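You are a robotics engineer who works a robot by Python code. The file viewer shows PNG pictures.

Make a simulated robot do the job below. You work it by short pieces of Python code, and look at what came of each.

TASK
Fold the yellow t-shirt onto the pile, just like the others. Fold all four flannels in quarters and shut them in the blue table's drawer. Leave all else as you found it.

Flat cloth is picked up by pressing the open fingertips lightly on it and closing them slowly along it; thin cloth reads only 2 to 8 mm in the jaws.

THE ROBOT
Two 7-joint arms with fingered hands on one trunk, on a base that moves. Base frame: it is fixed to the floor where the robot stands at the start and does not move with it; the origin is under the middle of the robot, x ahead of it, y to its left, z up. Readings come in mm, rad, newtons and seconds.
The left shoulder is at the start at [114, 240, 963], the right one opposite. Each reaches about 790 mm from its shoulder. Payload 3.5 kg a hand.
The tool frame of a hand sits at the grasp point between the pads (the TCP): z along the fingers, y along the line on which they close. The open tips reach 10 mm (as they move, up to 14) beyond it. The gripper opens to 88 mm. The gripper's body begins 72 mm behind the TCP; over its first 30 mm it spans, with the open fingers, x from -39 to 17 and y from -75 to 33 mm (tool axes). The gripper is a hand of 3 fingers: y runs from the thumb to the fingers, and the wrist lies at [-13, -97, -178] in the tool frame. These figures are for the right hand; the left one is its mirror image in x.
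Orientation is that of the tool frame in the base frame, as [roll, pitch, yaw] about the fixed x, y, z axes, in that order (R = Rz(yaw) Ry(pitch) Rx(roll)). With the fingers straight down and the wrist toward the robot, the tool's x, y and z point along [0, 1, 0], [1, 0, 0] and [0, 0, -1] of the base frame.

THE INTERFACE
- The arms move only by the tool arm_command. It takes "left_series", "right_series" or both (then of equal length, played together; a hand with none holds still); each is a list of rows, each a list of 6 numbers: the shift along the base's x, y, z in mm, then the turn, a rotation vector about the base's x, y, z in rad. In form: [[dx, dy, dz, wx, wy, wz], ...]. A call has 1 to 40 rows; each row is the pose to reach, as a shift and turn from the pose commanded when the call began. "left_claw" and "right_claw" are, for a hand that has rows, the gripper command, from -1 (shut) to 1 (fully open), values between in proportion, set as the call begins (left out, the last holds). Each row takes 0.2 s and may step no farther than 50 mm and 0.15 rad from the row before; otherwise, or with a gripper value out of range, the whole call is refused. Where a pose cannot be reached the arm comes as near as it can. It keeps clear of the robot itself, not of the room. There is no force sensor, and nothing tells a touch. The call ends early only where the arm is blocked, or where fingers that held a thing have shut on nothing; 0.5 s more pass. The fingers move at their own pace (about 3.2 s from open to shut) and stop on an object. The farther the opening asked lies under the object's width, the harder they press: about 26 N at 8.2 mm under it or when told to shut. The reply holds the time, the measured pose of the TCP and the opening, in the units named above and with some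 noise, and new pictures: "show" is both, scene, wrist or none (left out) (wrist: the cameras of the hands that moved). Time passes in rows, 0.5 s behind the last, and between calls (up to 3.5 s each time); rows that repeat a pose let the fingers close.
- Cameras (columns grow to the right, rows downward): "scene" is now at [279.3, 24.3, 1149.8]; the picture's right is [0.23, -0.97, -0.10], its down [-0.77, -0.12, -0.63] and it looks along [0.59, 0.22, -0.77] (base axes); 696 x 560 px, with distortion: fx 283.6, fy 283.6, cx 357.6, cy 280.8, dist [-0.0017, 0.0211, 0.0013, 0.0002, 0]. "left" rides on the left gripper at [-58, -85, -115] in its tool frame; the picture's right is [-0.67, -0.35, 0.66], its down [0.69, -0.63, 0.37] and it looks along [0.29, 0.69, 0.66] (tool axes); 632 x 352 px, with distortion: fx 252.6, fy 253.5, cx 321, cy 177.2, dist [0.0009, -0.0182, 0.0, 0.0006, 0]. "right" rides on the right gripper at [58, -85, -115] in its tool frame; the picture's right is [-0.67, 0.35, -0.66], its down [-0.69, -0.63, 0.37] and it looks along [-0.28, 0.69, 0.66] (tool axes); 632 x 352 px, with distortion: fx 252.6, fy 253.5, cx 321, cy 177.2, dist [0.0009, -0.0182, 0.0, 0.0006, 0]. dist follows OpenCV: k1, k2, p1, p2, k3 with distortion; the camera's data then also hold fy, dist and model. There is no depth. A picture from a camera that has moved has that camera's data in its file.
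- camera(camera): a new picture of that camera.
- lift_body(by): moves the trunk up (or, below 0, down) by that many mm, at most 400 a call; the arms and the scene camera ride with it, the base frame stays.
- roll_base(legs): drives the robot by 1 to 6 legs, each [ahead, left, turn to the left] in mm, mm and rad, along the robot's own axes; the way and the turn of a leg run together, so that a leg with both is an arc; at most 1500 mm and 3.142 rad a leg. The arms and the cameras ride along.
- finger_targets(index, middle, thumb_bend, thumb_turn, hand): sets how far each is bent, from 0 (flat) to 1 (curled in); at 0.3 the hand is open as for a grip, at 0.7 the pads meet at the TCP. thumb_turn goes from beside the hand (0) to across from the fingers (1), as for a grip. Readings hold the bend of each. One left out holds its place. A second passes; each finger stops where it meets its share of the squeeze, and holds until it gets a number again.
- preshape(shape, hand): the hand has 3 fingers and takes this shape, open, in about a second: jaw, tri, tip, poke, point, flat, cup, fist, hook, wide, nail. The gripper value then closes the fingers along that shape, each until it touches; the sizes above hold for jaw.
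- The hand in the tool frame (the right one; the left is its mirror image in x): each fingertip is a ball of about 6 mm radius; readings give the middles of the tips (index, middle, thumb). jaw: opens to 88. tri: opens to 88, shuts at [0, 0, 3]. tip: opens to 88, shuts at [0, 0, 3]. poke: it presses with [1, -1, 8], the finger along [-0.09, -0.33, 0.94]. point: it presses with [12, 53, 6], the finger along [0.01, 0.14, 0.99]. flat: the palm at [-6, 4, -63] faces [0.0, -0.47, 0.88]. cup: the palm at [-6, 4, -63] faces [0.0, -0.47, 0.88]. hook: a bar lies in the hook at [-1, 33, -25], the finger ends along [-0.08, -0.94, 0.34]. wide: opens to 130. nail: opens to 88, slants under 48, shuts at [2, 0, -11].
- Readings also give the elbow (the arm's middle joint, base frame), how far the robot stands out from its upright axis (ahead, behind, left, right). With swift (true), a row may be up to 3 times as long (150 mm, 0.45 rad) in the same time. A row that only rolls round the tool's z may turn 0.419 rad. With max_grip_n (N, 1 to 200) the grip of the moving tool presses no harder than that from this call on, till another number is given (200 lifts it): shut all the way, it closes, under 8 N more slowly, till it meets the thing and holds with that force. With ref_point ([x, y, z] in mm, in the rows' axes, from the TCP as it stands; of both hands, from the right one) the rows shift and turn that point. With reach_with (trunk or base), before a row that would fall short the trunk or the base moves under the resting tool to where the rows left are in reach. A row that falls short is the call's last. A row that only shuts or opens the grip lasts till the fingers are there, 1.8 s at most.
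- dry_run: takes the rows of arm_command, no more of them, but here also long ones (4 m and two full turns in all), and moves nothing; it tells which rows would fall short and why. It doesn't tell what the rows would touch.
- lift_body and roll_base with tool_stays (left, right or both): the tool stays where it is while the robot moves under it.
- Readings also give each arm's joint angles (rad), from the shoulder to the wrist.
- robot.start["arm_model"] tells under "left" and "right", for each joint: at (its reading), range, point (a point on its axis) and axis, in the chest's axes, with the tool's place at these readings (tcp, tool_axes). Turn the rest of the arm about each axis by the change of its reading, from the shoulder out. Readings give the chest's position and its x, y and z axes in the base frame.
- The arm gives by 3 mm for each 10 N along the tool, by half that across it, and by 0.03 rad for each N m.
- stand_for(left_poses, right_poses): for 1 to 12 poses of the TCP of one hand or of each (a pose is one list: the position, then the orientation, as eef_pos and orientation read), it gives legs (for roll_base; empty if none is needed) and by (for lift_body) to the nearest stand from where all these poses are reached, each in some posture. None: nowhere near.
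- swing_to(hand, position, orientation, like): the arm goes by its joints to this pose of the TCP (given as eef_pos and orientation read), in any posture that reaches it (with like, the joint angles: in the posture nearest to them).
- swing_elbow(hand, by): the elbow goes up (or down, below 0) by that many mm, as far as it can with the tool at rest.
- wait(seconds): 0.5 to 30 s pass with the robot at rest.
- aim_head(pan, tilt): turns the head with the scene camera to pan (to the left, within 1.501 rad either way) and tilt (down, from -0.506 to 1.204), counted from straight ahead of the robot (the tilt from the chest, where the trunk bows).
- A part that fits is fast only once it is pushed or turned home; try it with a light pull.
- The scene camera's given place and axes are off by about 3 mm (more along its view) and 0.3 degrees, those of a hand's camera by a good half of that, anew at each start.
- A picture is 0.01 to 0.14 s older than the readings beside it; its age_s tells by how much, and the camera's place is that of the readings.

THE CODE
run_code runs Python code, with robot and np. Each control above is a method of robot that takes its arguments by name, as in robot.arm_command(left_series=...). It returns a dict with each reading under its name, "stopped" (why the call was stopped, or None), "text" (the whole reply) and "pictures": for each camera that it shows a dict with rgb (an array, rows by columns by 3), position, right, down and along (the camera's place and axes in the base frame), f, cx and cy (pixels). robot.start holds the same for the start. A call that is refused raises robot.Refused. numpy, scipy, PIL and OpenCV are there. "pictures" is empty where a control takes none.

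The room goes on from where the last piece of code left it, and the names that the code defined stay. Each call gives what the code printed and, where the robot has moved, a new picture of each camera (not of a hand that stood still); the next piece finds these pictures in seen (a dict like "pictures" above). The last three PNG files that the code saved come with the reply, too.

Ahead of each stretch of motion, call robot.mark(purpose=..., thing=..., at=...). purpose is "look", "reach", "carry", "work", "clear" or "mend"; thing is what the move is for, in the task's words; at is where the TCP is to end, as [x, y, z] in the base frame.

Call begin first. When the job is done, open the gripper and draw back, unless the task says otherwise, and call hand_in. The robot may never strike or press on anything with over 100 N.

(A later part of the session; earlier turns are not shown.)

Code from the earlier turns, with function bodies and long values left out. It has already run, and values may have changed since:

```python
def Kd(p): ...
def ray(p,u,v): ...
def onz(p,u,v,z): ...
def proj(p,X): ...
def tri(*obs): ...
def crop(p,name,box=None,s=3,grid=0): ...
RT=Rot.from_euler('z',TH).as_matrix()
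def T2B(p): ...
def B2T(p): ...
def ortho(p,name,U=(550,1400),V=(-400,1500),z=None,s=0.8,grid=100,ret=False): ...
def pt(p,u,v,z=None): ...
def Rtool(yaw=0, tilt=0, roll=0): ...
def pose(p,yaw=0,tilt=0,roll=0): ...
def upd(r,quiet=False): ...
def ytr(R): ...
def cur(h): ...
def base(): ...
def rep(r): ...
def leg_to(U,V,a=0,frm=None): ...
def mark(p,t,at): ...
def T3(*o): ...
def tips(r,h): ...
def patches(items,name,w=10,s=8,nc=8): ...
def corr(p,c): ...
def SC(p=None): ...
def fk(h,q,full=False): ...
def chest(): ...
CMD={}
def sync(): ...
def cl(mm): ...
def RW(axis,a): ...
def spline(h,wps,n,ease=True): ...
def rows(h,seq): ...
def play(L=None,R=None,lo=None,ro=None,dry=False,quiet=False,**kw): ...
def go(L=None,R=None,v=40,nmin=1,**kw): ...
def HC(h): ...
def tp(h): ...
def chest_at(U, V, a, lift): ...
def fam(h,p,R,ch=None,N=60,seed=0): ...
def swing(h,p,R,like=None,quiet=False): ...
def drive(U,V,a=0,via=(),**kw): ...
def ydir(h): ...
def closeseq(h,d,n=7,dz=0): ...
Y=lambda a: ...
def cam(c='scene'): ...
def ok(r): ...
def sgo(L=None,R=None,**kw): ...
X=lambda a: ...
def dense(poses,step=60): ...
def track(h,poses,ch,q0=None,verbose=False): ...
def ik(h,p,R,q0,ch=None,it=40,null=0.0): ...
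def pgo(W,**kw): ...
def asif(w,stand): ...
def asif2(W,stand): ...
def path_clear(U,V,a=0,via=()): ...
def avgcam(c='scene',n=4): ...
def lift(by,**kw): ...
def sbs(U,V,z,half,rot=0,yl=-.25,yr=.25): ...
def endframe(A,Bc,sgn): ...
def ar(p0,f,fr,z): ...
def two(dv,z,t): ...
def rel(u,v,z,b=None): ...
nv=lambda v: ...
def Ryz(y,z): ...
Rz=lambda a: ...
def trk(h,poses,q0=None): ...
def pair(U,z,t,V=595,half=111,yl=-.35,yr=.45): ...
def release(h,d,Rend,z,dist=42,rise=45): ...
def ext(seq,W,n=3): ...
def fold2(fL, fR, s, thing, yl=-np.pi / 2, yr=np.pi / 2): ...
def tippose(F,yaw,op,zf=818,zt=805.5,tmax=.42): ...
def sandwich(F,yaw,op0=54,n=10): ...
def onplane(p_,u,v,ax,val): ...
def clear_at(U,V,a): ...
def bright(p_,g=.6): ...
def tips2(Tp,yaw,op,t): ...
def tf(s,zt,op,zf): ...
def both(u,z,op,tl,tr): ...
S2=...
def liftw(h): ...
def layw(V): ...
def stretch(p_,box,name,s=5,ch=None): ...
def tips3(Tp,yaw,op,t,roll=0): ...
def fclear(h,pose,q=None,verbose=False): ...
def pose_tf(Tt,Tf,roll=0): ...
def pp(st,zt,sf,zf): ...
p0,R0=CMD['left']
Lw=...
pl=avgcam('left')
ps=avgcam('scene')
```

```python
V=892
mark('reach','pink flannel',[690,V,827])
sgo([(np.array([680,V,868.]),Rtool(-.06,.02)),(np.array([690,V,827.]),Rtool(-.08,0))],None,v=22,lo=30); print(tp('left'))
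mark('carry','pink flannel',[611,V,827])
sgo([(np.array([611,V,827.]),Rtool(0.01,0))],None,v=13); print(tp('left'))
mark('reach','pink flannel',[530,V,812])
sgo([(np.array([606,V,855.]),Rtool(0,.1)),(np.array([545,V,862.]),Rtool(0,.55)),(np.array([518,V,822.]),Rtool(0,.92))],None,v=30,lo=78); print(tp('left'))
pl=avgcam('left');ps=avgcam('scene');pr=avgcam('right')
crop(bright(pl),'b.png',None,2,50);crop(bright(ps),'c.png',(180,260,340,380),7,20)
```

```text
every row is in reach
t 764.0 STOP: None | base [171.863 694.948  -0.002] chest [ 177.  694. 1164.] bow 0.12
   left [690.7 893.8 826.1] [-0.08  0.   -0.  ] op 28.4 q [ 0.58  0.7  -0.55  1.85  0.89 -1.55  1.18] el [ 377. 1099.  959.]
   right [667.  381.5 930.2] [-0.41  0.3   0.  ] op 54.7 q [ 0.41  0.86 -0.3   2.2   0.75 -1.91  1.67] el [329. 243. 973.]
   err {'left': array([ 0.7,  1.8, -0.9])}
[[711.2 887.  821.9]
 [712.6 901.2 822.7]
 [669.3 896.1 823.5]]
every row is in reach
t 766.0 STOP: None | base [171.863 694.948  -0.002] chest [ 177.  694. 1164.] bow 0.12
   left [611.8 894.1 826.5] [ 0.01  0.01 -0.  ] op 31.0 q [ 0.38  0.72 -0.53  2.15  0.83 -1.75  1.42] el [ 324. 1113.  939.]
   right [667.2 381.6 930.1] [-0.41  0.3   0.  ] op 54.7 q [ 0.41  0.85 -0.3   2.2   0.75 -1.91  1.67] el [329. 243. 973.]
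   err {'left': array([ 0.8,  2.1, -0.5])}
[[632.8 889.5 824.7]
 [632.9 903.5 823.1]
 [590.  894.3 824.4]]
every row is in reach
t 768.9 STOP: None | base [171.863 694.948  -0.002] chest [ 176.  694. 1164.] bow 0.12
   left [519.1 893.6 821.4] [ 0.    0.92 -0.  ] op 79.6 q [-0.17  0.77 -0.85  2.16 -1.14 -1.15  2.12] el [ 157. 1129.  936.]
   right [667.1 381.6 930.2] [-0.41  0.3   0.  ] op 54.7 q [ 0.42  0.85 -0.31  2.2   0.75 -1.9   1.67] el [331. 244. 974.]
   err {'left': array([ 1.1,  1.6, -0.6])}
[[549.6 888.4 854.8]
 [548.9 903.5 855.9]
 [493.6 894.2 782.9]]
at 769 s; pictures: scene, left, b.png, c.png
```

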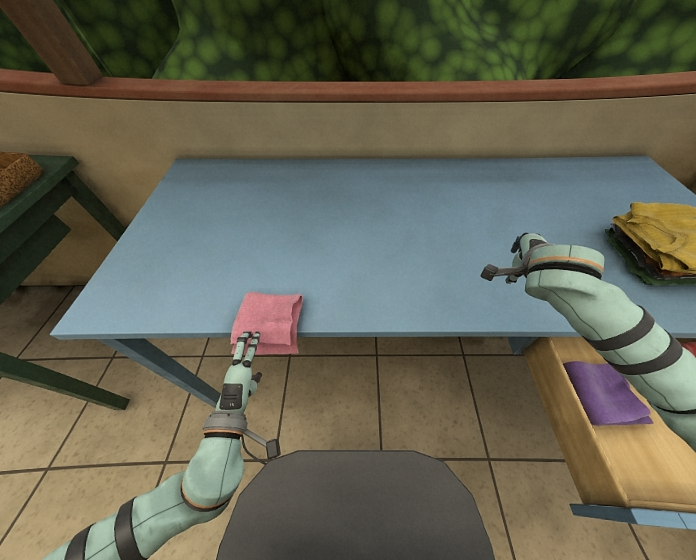

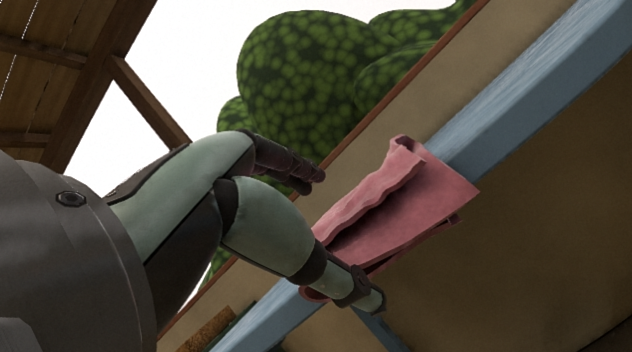

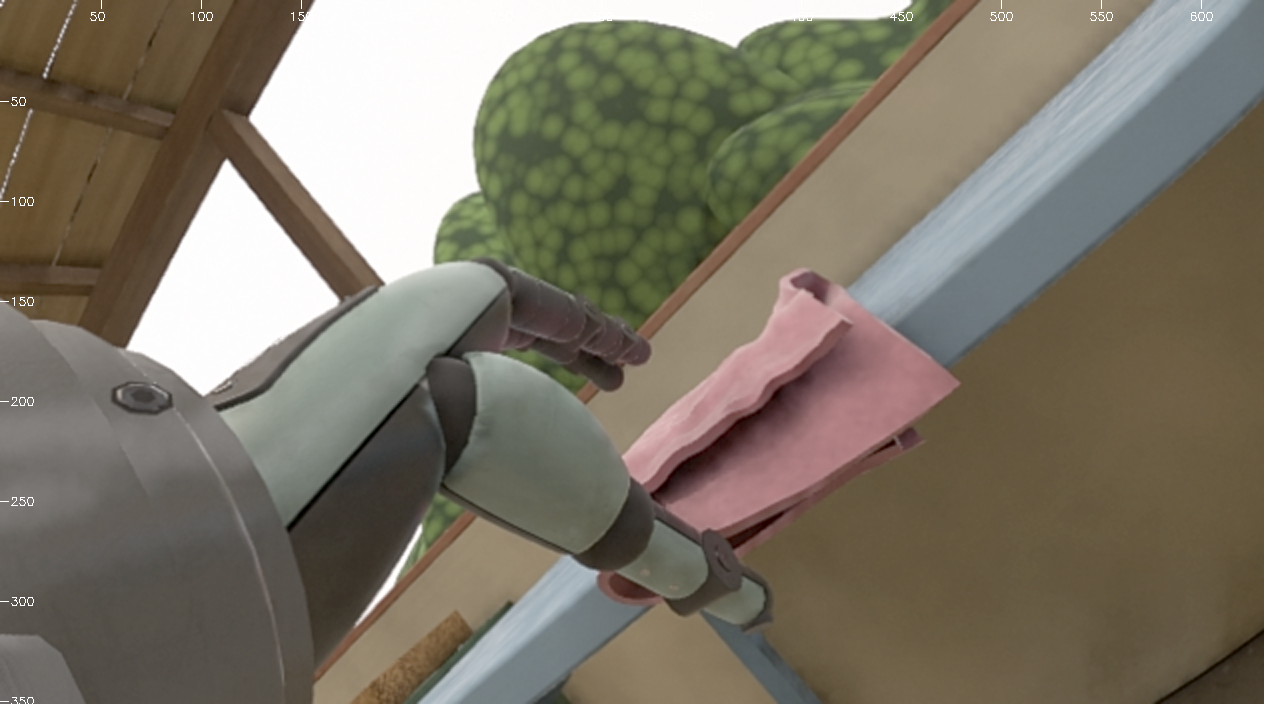

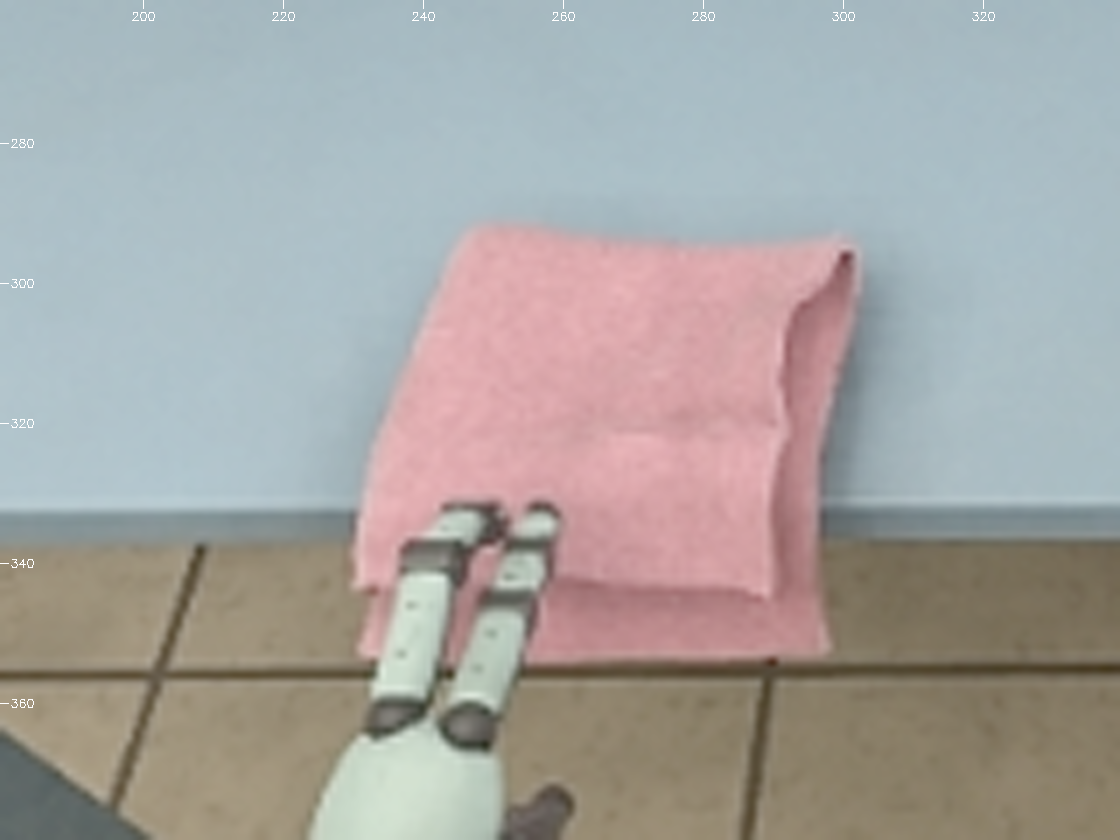

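```python
crop(bright(pl,.45),'a.png',(290,120,500,320),6,20)
print(B2T(pl['position']))
print(T3((ps,298,352.7),(pl,479.5,191)),T3((ps,289.5,344.8),(pl,425,161)))
for U_ in(535,545,555,565): print(U_,onplane(pl,460,221,0,U_).round(0),onplane(pl,395,259,0,U_).round(0),onplane(pl,372,277,0,U_).round(0),onplane(pl,360,215,0,U_).round(0))
crop(bright(pr),'b.png',None,2,50)
```

```text
[374.226 835.916 823.845]
(array([544.5, 820.7, 777.1]), [0.1, 0.1]) (array([547.2, 831.4, 811.4]), [1.4, 1.4])
535 [535. 841. 774.] [535. 885. 779.] [535. 905. 779.] [535. 882. 814.]
545 [545. 841. 770.] [545. 888. 777.] [545. 909. 777.] [545. 885. 813.]
555 [555. 841. 767.] [555. 891. 774.] [555. 913. 774.] [555. 888. 813.]
565 [565. 842. 764.] [565. 894. 771.] [565. 918. 771.] [565. 891. 812.]
at 769 s; pictures: a.png, b.png
```

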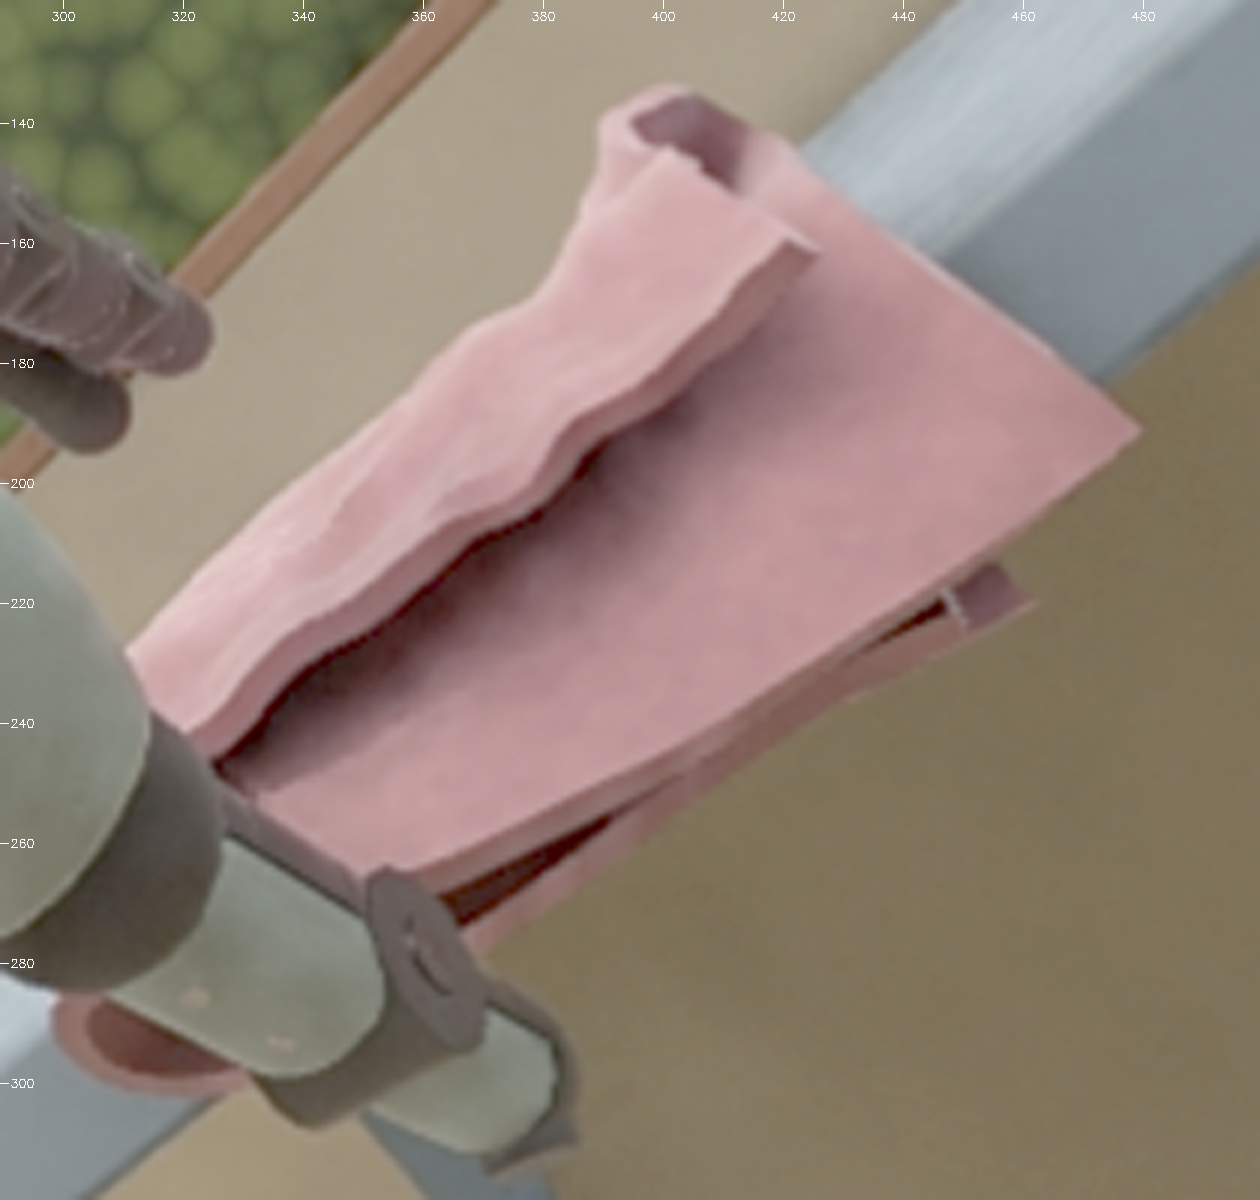

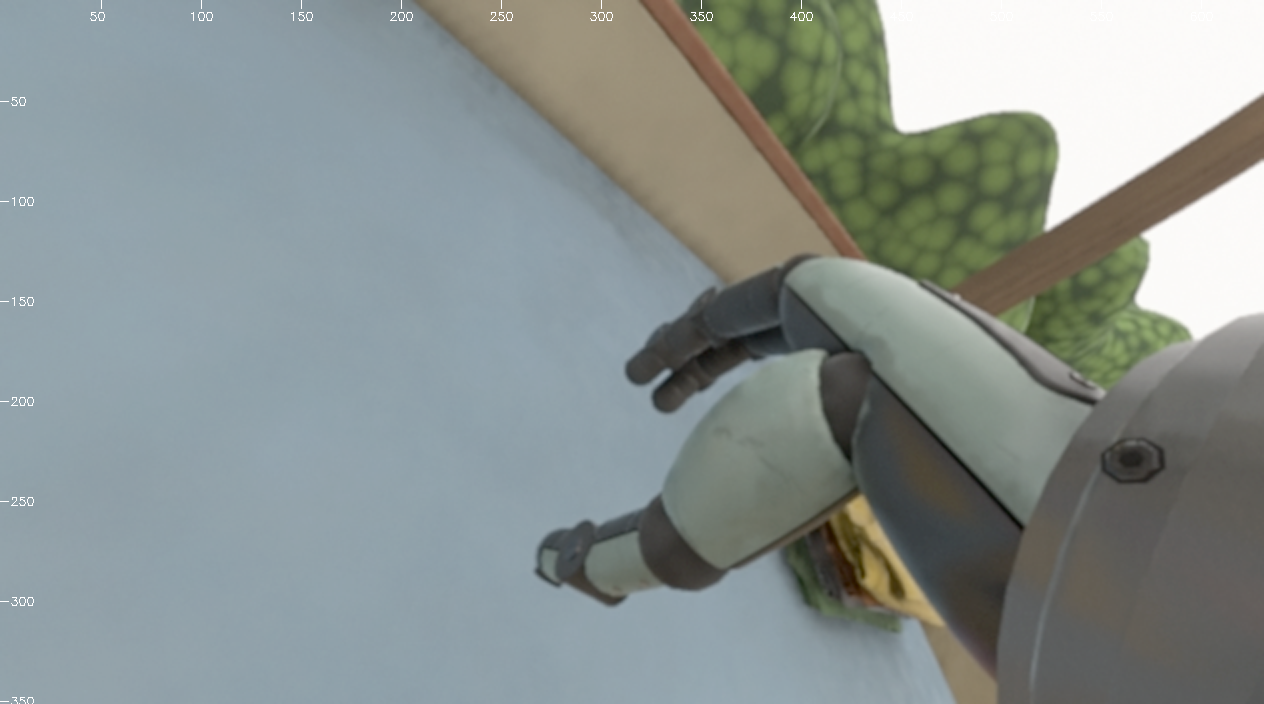

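```python
V=889
a=tips2([520,V,760],0,82,1.05); b=tips2([560,V,757],0,82,1.1)
mark('reach','pink flannel',b[0])
sgo([a,b],None,v=20,lo=82); print(tp('left'))
pl=avgcam('left');ps=avgcam('scene')
crop(bright(pl,.45),'a.png',(230,60,560,350),4,20);crop(bright(ps),'c.png',(180,260,340,380),7,20); print(B2T(pl['position']))
```

```text
every row is in reach
t 770.5 STOP: None | base [171.863 694.948  -0.002] chest [ 177.  694. 1164.] bow 0.12
   left [579.7 891.2 799.7] [-0.   1.1  0. ] op 78.8 q [-0.01  0.66 -0.84  1.85 -1.36 -1.16  2.39] el [ 200. 1102.  909.]
   right [667.2 381.6 930.1] [-0.41  0.3   0.  ] op 54.7 q [ 0.42  0.85 -0.31  2.2   0.75 -1.9   1.67] el [329. 243. 974.]
   err {'left': array([ 0.9,  2.2, -1. ])}
[[604.3 886.  839.8]
 [604.2 900.7 840.8]
 [560.1 892.  756.9]]
[436.305 833.486 776.742]
at 771 s; pictures: scene, left, a.png, c.png
```

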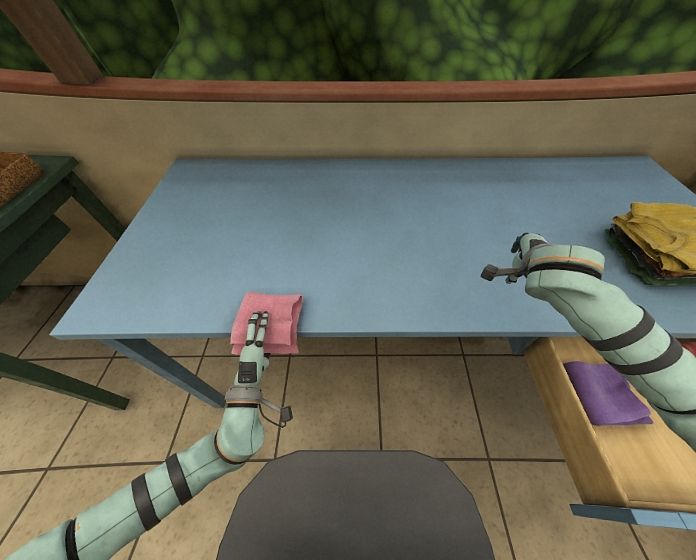

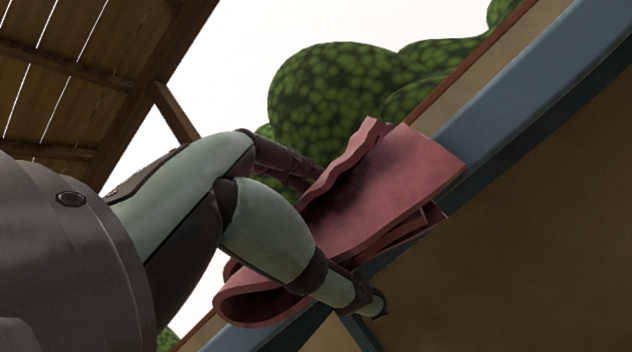

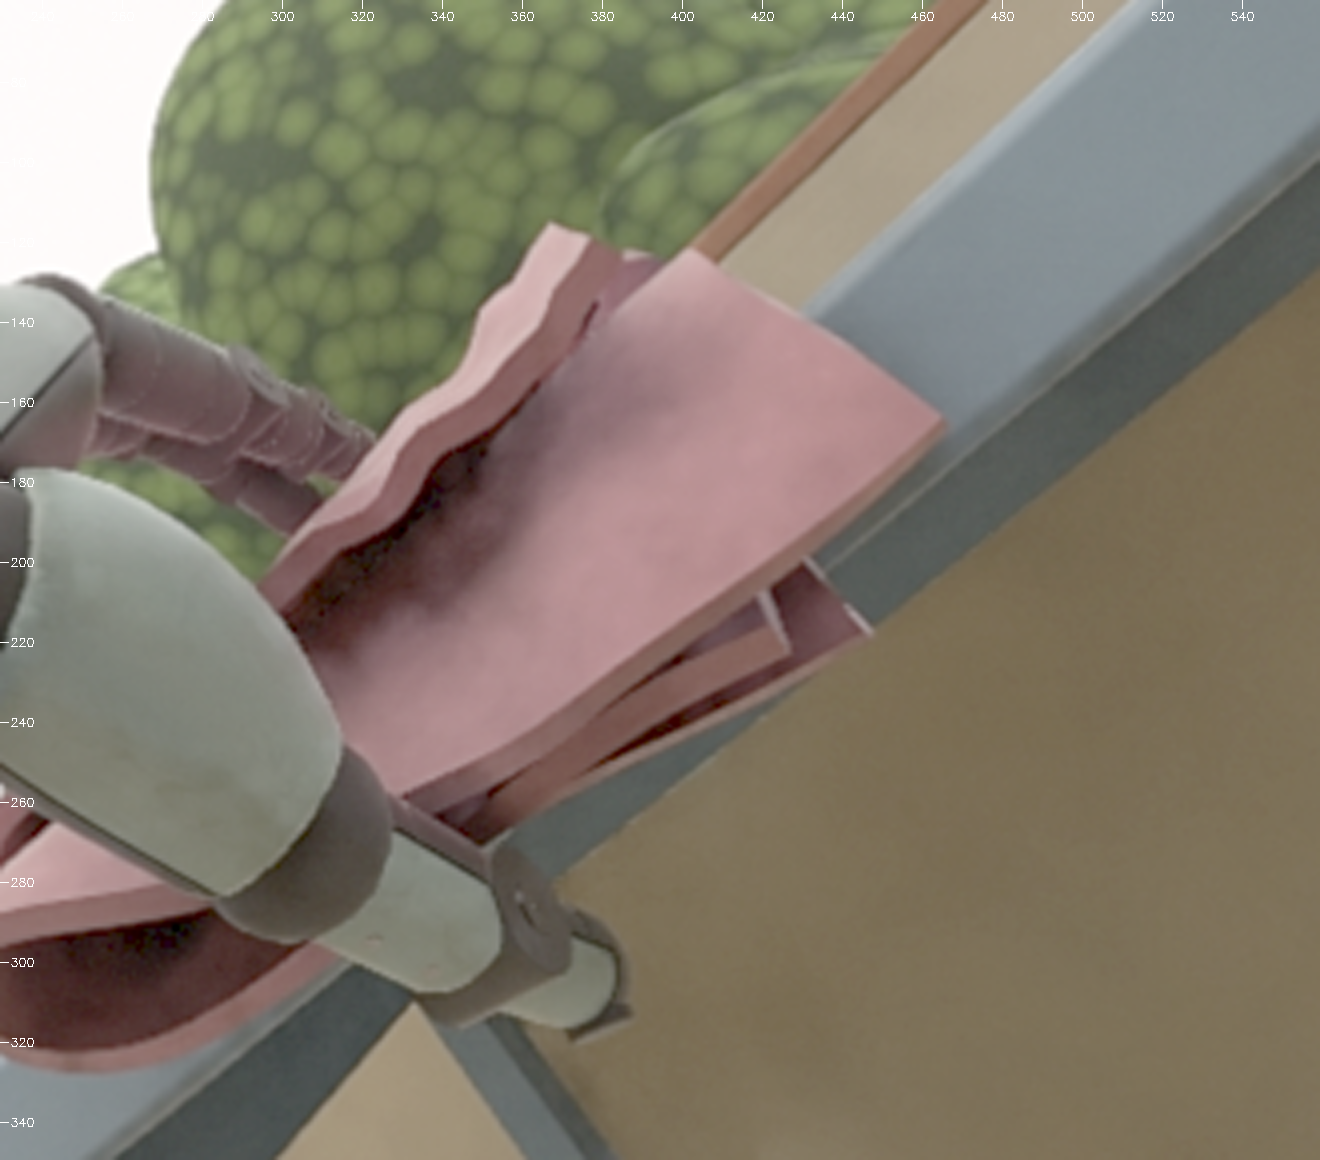

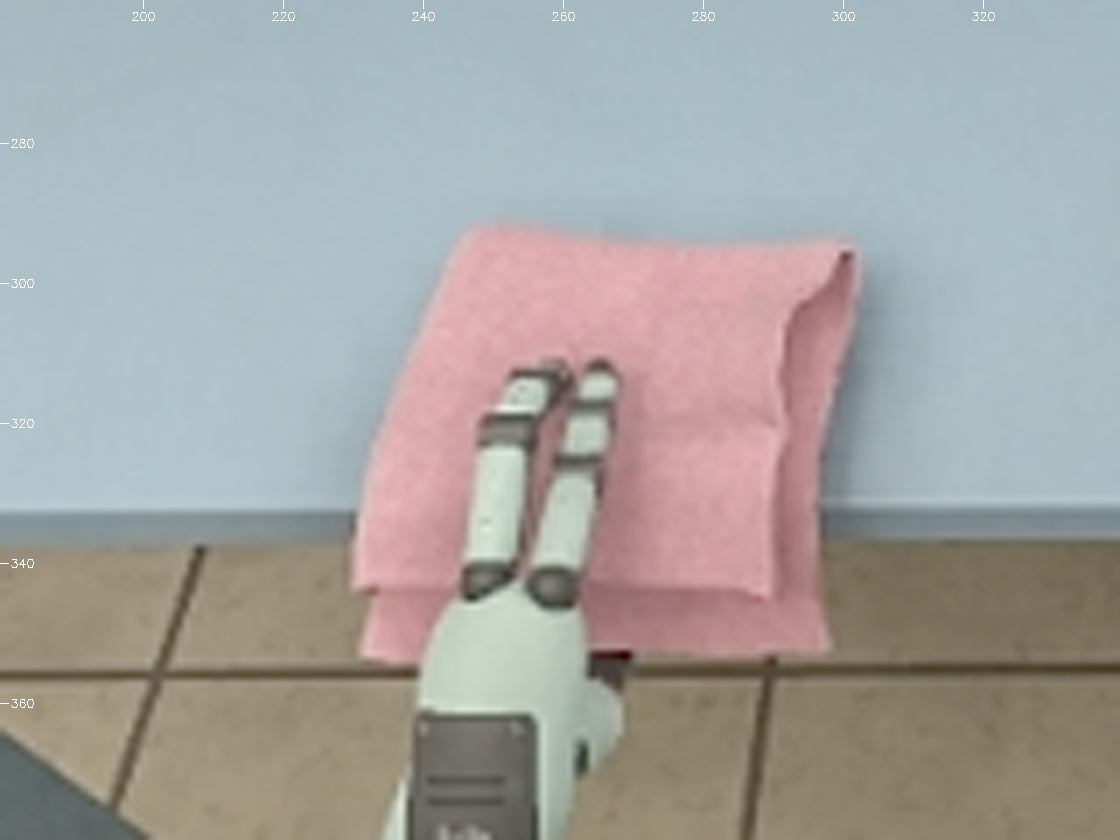

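```python
for U_ in(545,550,555,560,565,570): print(U_,'L4 corner',onplane(pl,448,217.5,0,U_).round(1),'old z',round(823.8+(U_-374.2)*(767-823.8)/180.8,1),'| L4 edge',onplane(pl,362,264,0,U_).round(0),'| L3 corner',onplane(pl,427,222.5,0,U_).round(0))
print(onplane(pl,500,152,2,770),onplane(pl,470,101,2,801))
```

```text
545 L4 corner [545.  838.9 766.3] old z 770.1 | L4 edge [545. 879. 773.] | L3 corner [545. 846. 770.]
550 L4 corner [550.  839.1 765.8] old z 768.6 | L4 edge [550. 881. 773.] | L3 corner [550. 847. 769.]
555 L4 corner [555.  839.4 765.3] old z 767.0 | L4 edge [555. 883. 773.] | L3 corner [555. 847. 769.]
560 L4 corner [560.  839.6 764.9] old z 765.4 | L4 edge [560. 885. 773.] | L3 corner [560. 848. 769.]
565 L4 corner [565.  839.9 764.4] old z 763.9 | L4 edge [565. 887. 772.] | L3 corner [565. 848. 768.]
570 L4 corner [570.  840.1 763.9] old z 762.3 | L4 edge [570. 889. 772.] | L3 corner [570. 849. 768.]
[608.213 796.159 770.   ] [597.247 788.572 801.   ]
at 771 s; pictures: none, as the robot has not moved
```

```python
for u,v in[(384,300),(374,287),(357,270),(330,258),(315,245),(295,208),(262,184)]: print((u,v),onplane(pl,u,v,1,892).round(0))
for u,v in[(450,124),(500,137),(432,138)]: print(onplane(pl,u,v,0,582).round(0))
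print(pt(ps,330,332.3,801),pt(ps,200,332.6,801))
for w_ in S2: 
    T=RT.T@w_[0][1]; print(w_[0][0].round(0),round(float(np.arcsin(T[0,2])),2))
```

```text
(384, 300) [570. 892. 752.]
(374, 287) [571. 892. 760.]
(357, 270) [567. 892. 772.]
(330, 258) [550. 892. 784.]
(315, 245) [546. 892. 793.]
(295, 208) [553. 892. 816.]
(262, 184) [540. 892. 833.]
[582. 807. 797.]
[582. 797. 776.]
[582. 818. 798.]
[581.319 751.609 801.   ] [ 580.544 1033.353  801.   ]
[583. 683. 810.] 1.05
[583. 682. 814.] 1.09
[584. 682. 818.] 1.12
[581. 682. 821.] 1.16
[580. 682. 824.] 1.21
[578. 682. 826.] 1.25
[576. 682. 829.] 1.29
[575. 682. 832.] 1.33
[573. 682. 830.] 1.38
[572. 682. 829.] 1.38
[572. 682. 828.] 1.38
[571. 682. 825.] 1.38
[571. 682. 823.] 1.38
[571. 682. 823.] 1.38
[571. 682. 823.] 1.38
at 771 s; pictures: none, as the robot has not moved
```

```python
V=883
s1=[tips2([u,v,z],0,79,t) for u,v,z,t in[(563,887,755,1.19),(567,885,755,1.28),(570,V,757,1.36),(569,V,765,1.38),(564,V,774,1.38),(559,V,783,1.38)]]
path=[(557,789),(558,792),(561,794),(564,794),(566,794),(567,794),(567,794),(567,795),(567,796),(567,798),(567,801),(567,804),(567,806),(567,806),(567,806)]
s2=[tips2([u,V,z],0,max(79-5.5*(i+.5),8),1.38) for i,(u,z) in enumerate(path)]
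if ok(play(s1+s2,None,dry=True)):
    play(s1,None); print(tp('left'))
    pl=avgcam('left'); crop(bright(pl,.45),'a.png',(230,60,560,350),4,20)
```

```text
every row is in reach
t 772.2 STOP: None | base [171.832 694.853  -0.002] chest [ 176.  694. 1164.] bow 0.12
   left [565.  884.5 827.6] [-0.01  1.38  0.01] op 78.8 q [-0.01  0.6  -0.86  1.74 -1.62 -1.4   2.66] el [ 200. 1088.  900.]
   right [667.1 381.5 930.1] [-0.41  0.3   0.  ] op 54.7 q [ 0.42  0.85 -0.31  2.2   0.75 -1.9   1.67] el [329. 243. 974.]
   err {'left': array([ 0.2,  1.5, -1.1])}
[[577.5 879.2 872.9]
 [577.1 893.9 873.9]
 [558.  885.3 781.1]]
at 772 s; pictures: scene, left, a.png
```

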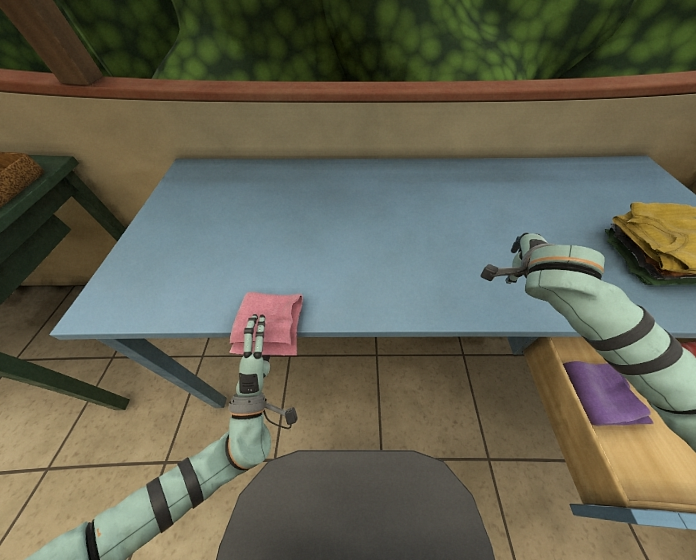

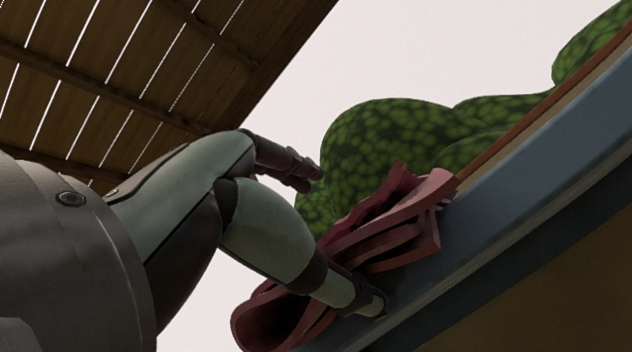

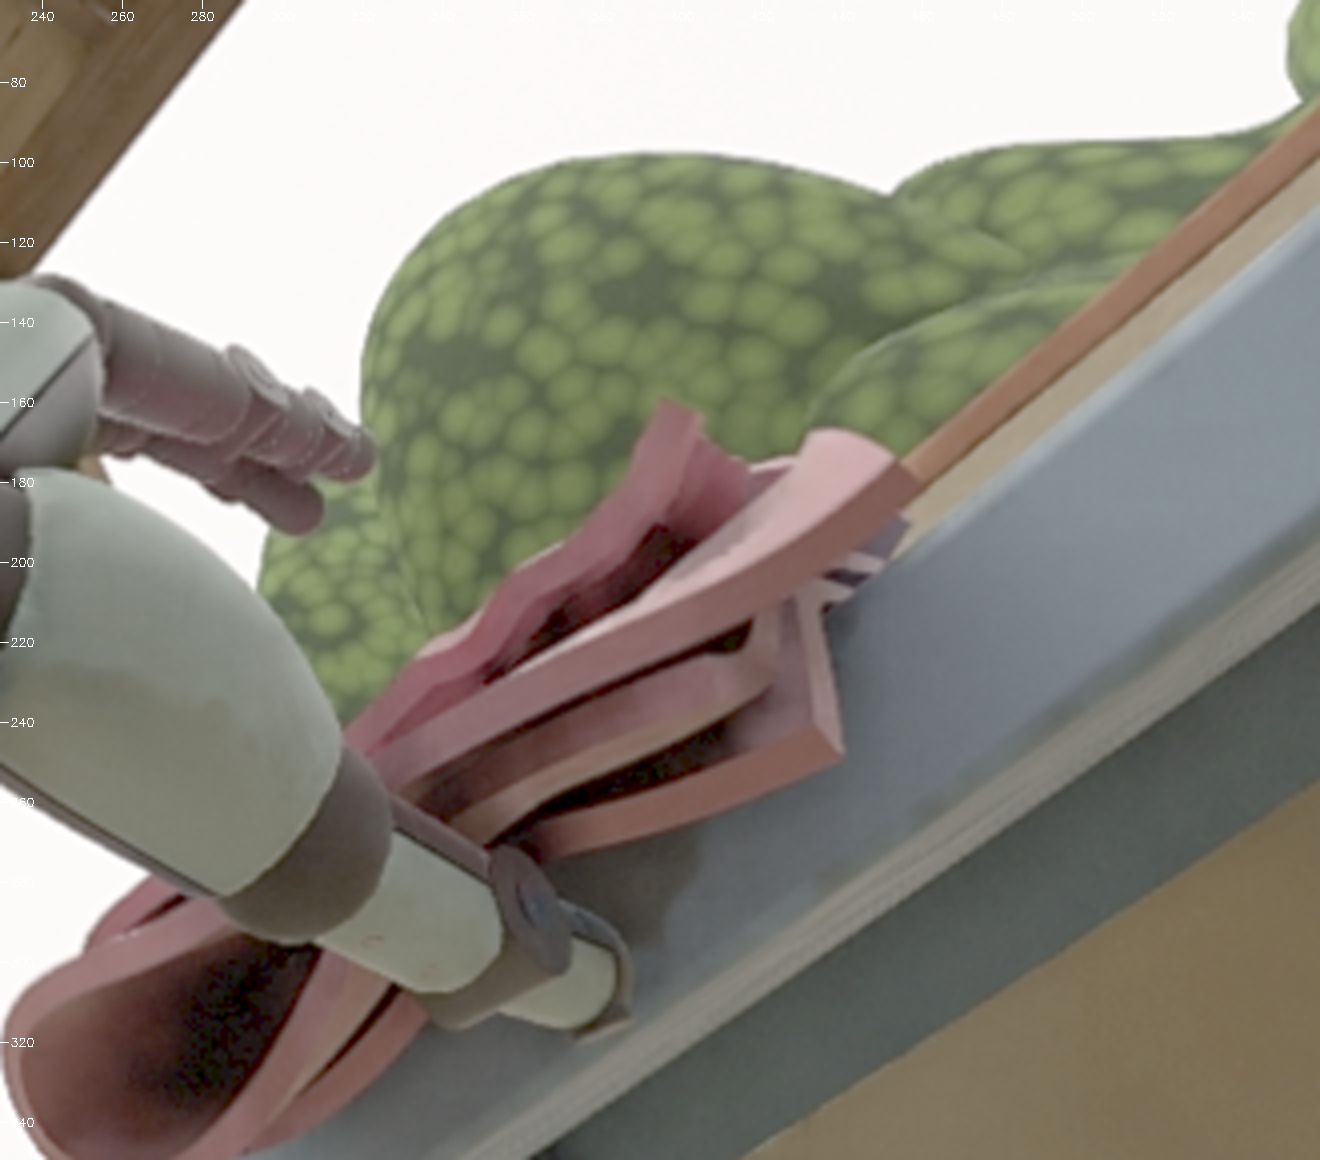

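```python
play(s2,None,lo=0,max_grip_n=15); print(tp('left'))
pl=avgcam('left');ps=avgcam('scene')
crop(bright(pl,.45),'a.png',(200,60,530,350),4,20);crop(bright(ps),'c.png',(180,260,340,380),7,20)
```

```text
t 775.7 STOP: None | base [171.863 694.948  -0.002] chest [ 176.  694. 1164.] bow 0.12
   left [566.8 885.1 816.2] [-0.01  1.38  0.01] op 0.0 q [ 0.    0.58 -0.86  1.68 -1.63 -1.42  2.71] el [ 201. 1083.  897.]
   right [667.1 381.4 930.1] [-0.41  0.3   0.  ] op 54.7 q [ 0.42  0.85 -0.31  2.2   0.75 -1.9   1.67] el [329. 243. 974.]
   err {'left': array([ 0.8,  2.1, -0.7])}
[[571.4 880.  819.4]
 [572.4 893.6 820. ]
 [567.6 884.7 800.7]]
at 776 s; pictures: scene, left, a.png, c.png
```

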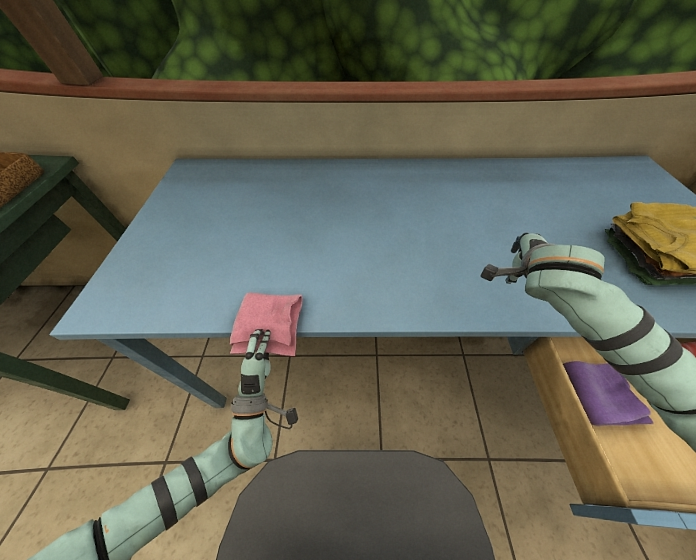

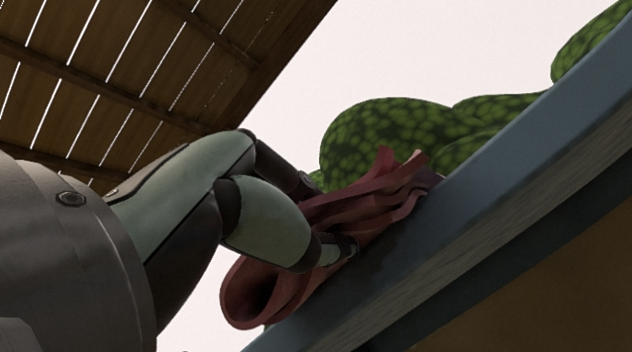

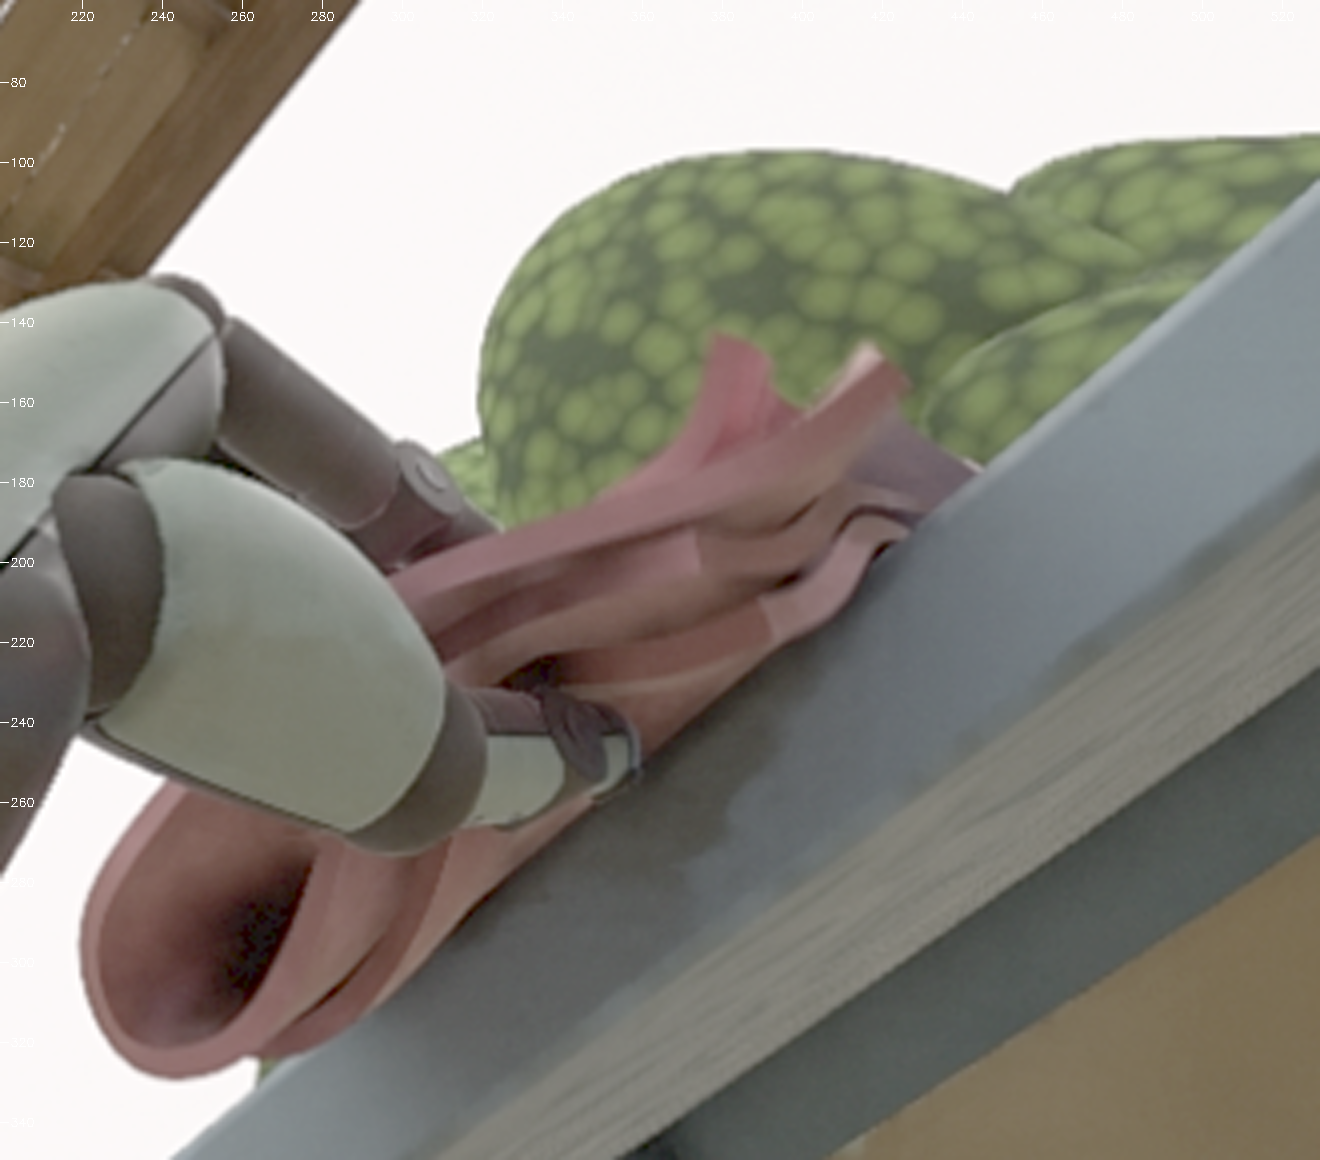

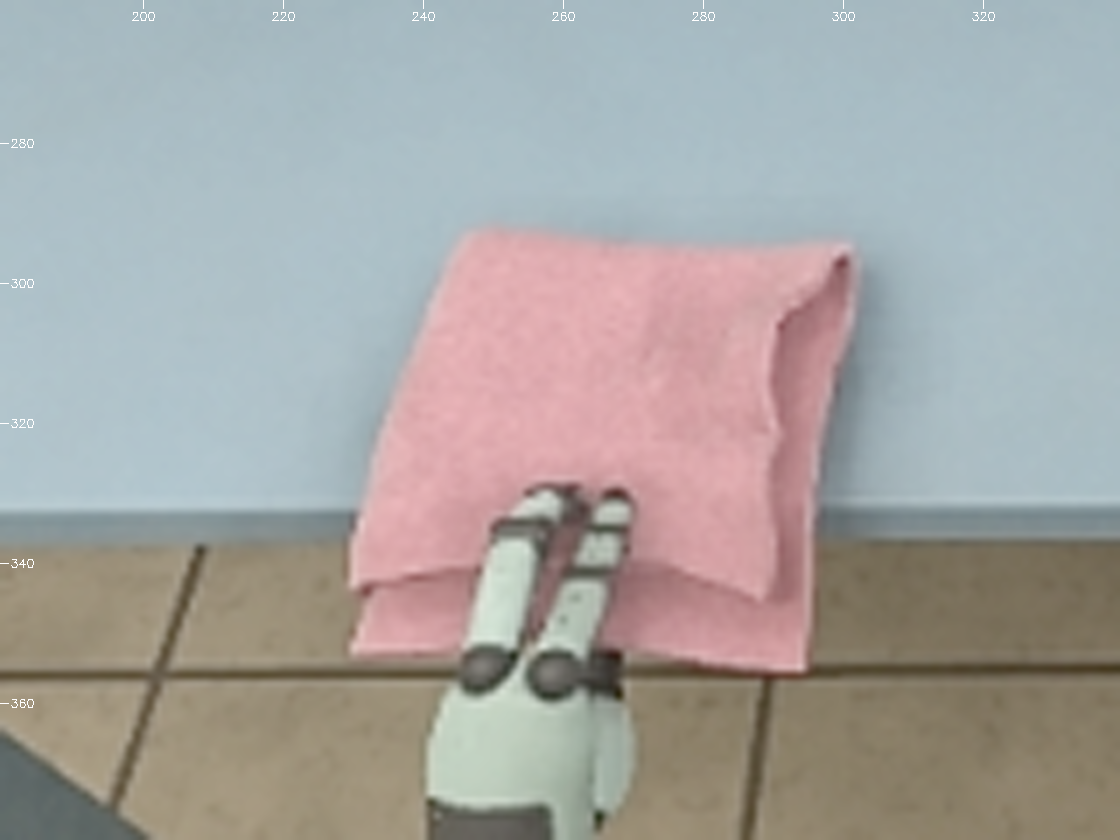

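```python
mark('carry','pink flannel',[495,165,960])
V=CMD['left'][0][1]
sgo([(np.array([586,V,866.]),Rtool(0,.95)),(np.array([625,V,912.]),Rtool(0,.5)),(np.array([632,V,958.]),Rtool(0,.1))],None,v=20)
pl=avgcam('left');ps=avgcam('scene')
crop(bright(pl),'a.png',None,2,50);crop(bright(ps),'c.png',(160,200,340,350),6,20)
print(path_clear(27,-25,0,via=[(32,378,0)]).min())
```

```text
every row is in reach
t 780.8 STOP: None | base [171.863 694.948  -0.002] chest [ 177.  694. 1164.] bow 0.12
   left [633.1 884.5 956.9] [-0.   0.1 -0. ] op 0.0 q [ 0.56  0.54 -0.26  2.29  1.16 -2.3   1.5 ] el [ 379. 1065.  936.]
   right [667.2 381.5 930. ] [-0.41  0.3   0.  ] op 54.7 q [ 0.41  0.85 -0.3   2.2   0.75 -1.9   1.67] el [329. 243. 974.]
   err {'left': array([ 1.1,  1.5, -1.1])}
30.33333333333337
at 781 s; pictures: scene, left, a.png, c.png
```

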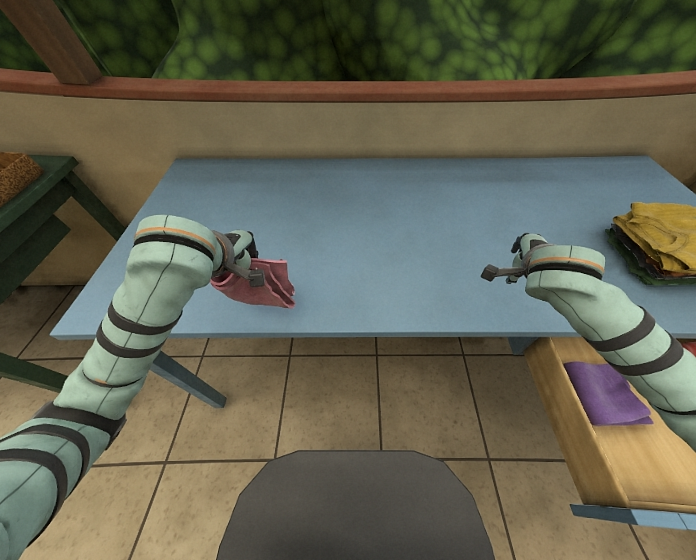

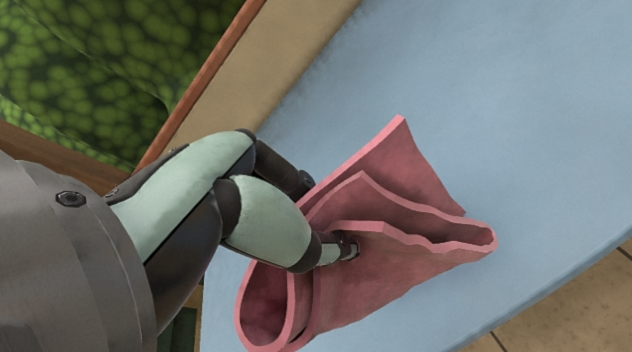

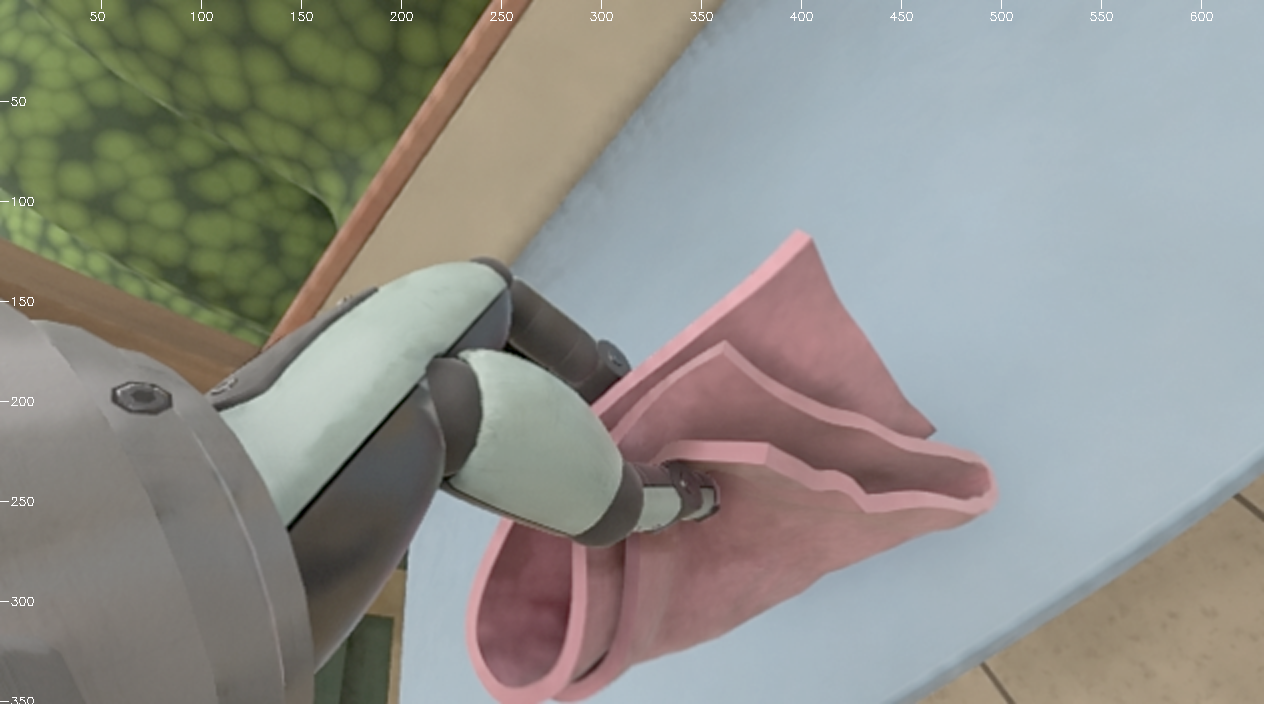

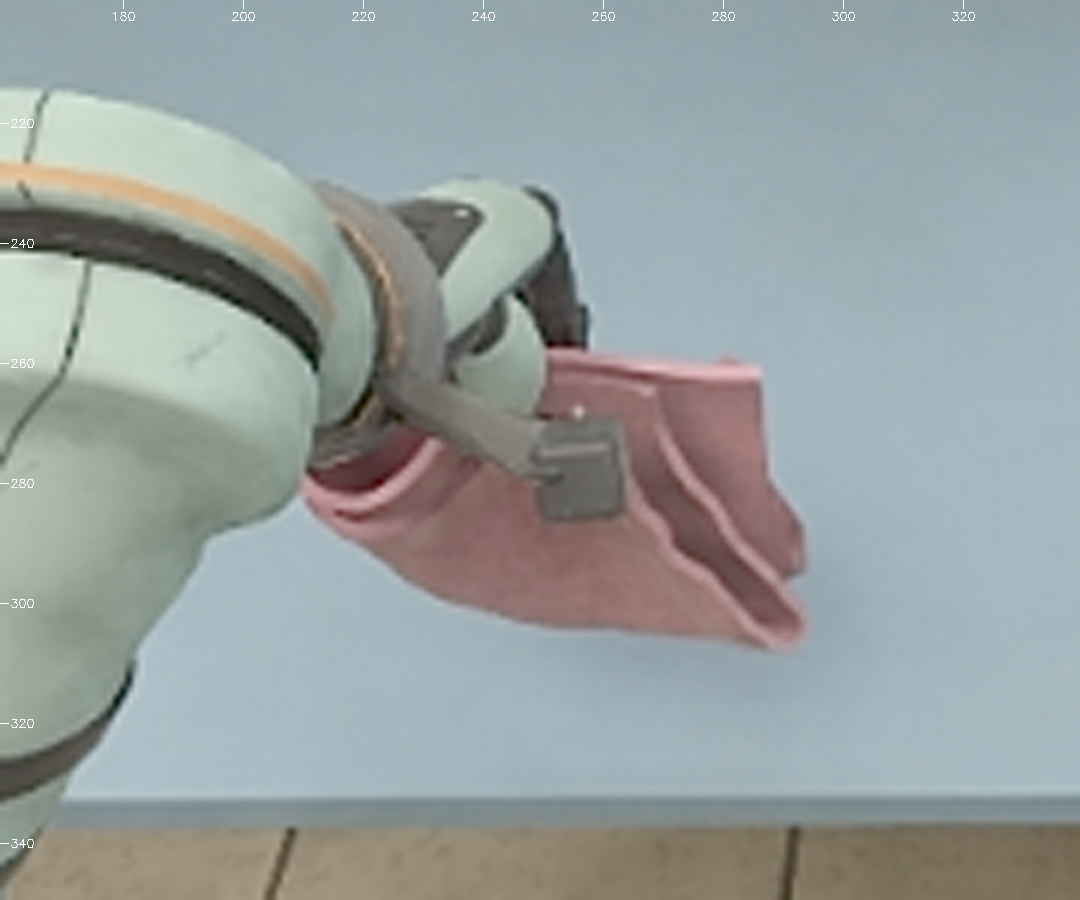

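```python
print(T3((ps,292,305.5),(pl,496,247)),T3((ps,286,261),(pl,402,116)),T3((ps,293,294),(pl,466,215)),pt(ps,210,281,975),pt(ps,232,299,870))
r=drive(27,-25,0,via=[(32,378,0)])
pl=avgcam('left');ps=avgcam('scene')
crop(bright(pl),'a.png',None,2,50);crop(bright(ps),'c.png',(200,230,510,430),4,20)
ortho(bright(ps),'b.png',U=(280,680),V=(-300,280),z=645,s=2,grid=40)
```

```text
(array([602.8, 825.8, 873.5]), [2.8, 2.8]) (array([625.5, 816.3, 986.7]), [0.5, 0.5]) (array([629.4, 825.9, 876.2]), [1.8, 1.8]) [591.289 942.715 975.   ] [622.881 950.907 870.   ]
t 786.0 STOP: None | base [ 21.243 -22.278  -0.006] chest [  32.  -26. 1164.] bow 0.12
   left [488.1 166.6 957.7] [-0.   0.1  0. ] op 0.0 q [ 0.56  0.55 -0.26  2.29  1.17 -2.3   1.5 ] el [233. 350. 937.]
   right [ 521.5 -337.1  929.3] [-0.41  0.3   0.  ] op 54.7 q [ 0.42  0.85 -0.31  2.2   0.75 -1.91  1.67] el [ 185. -472.  973.]
at 786 s; pictures: scene, right, left, a.png, c.png, b.png
```

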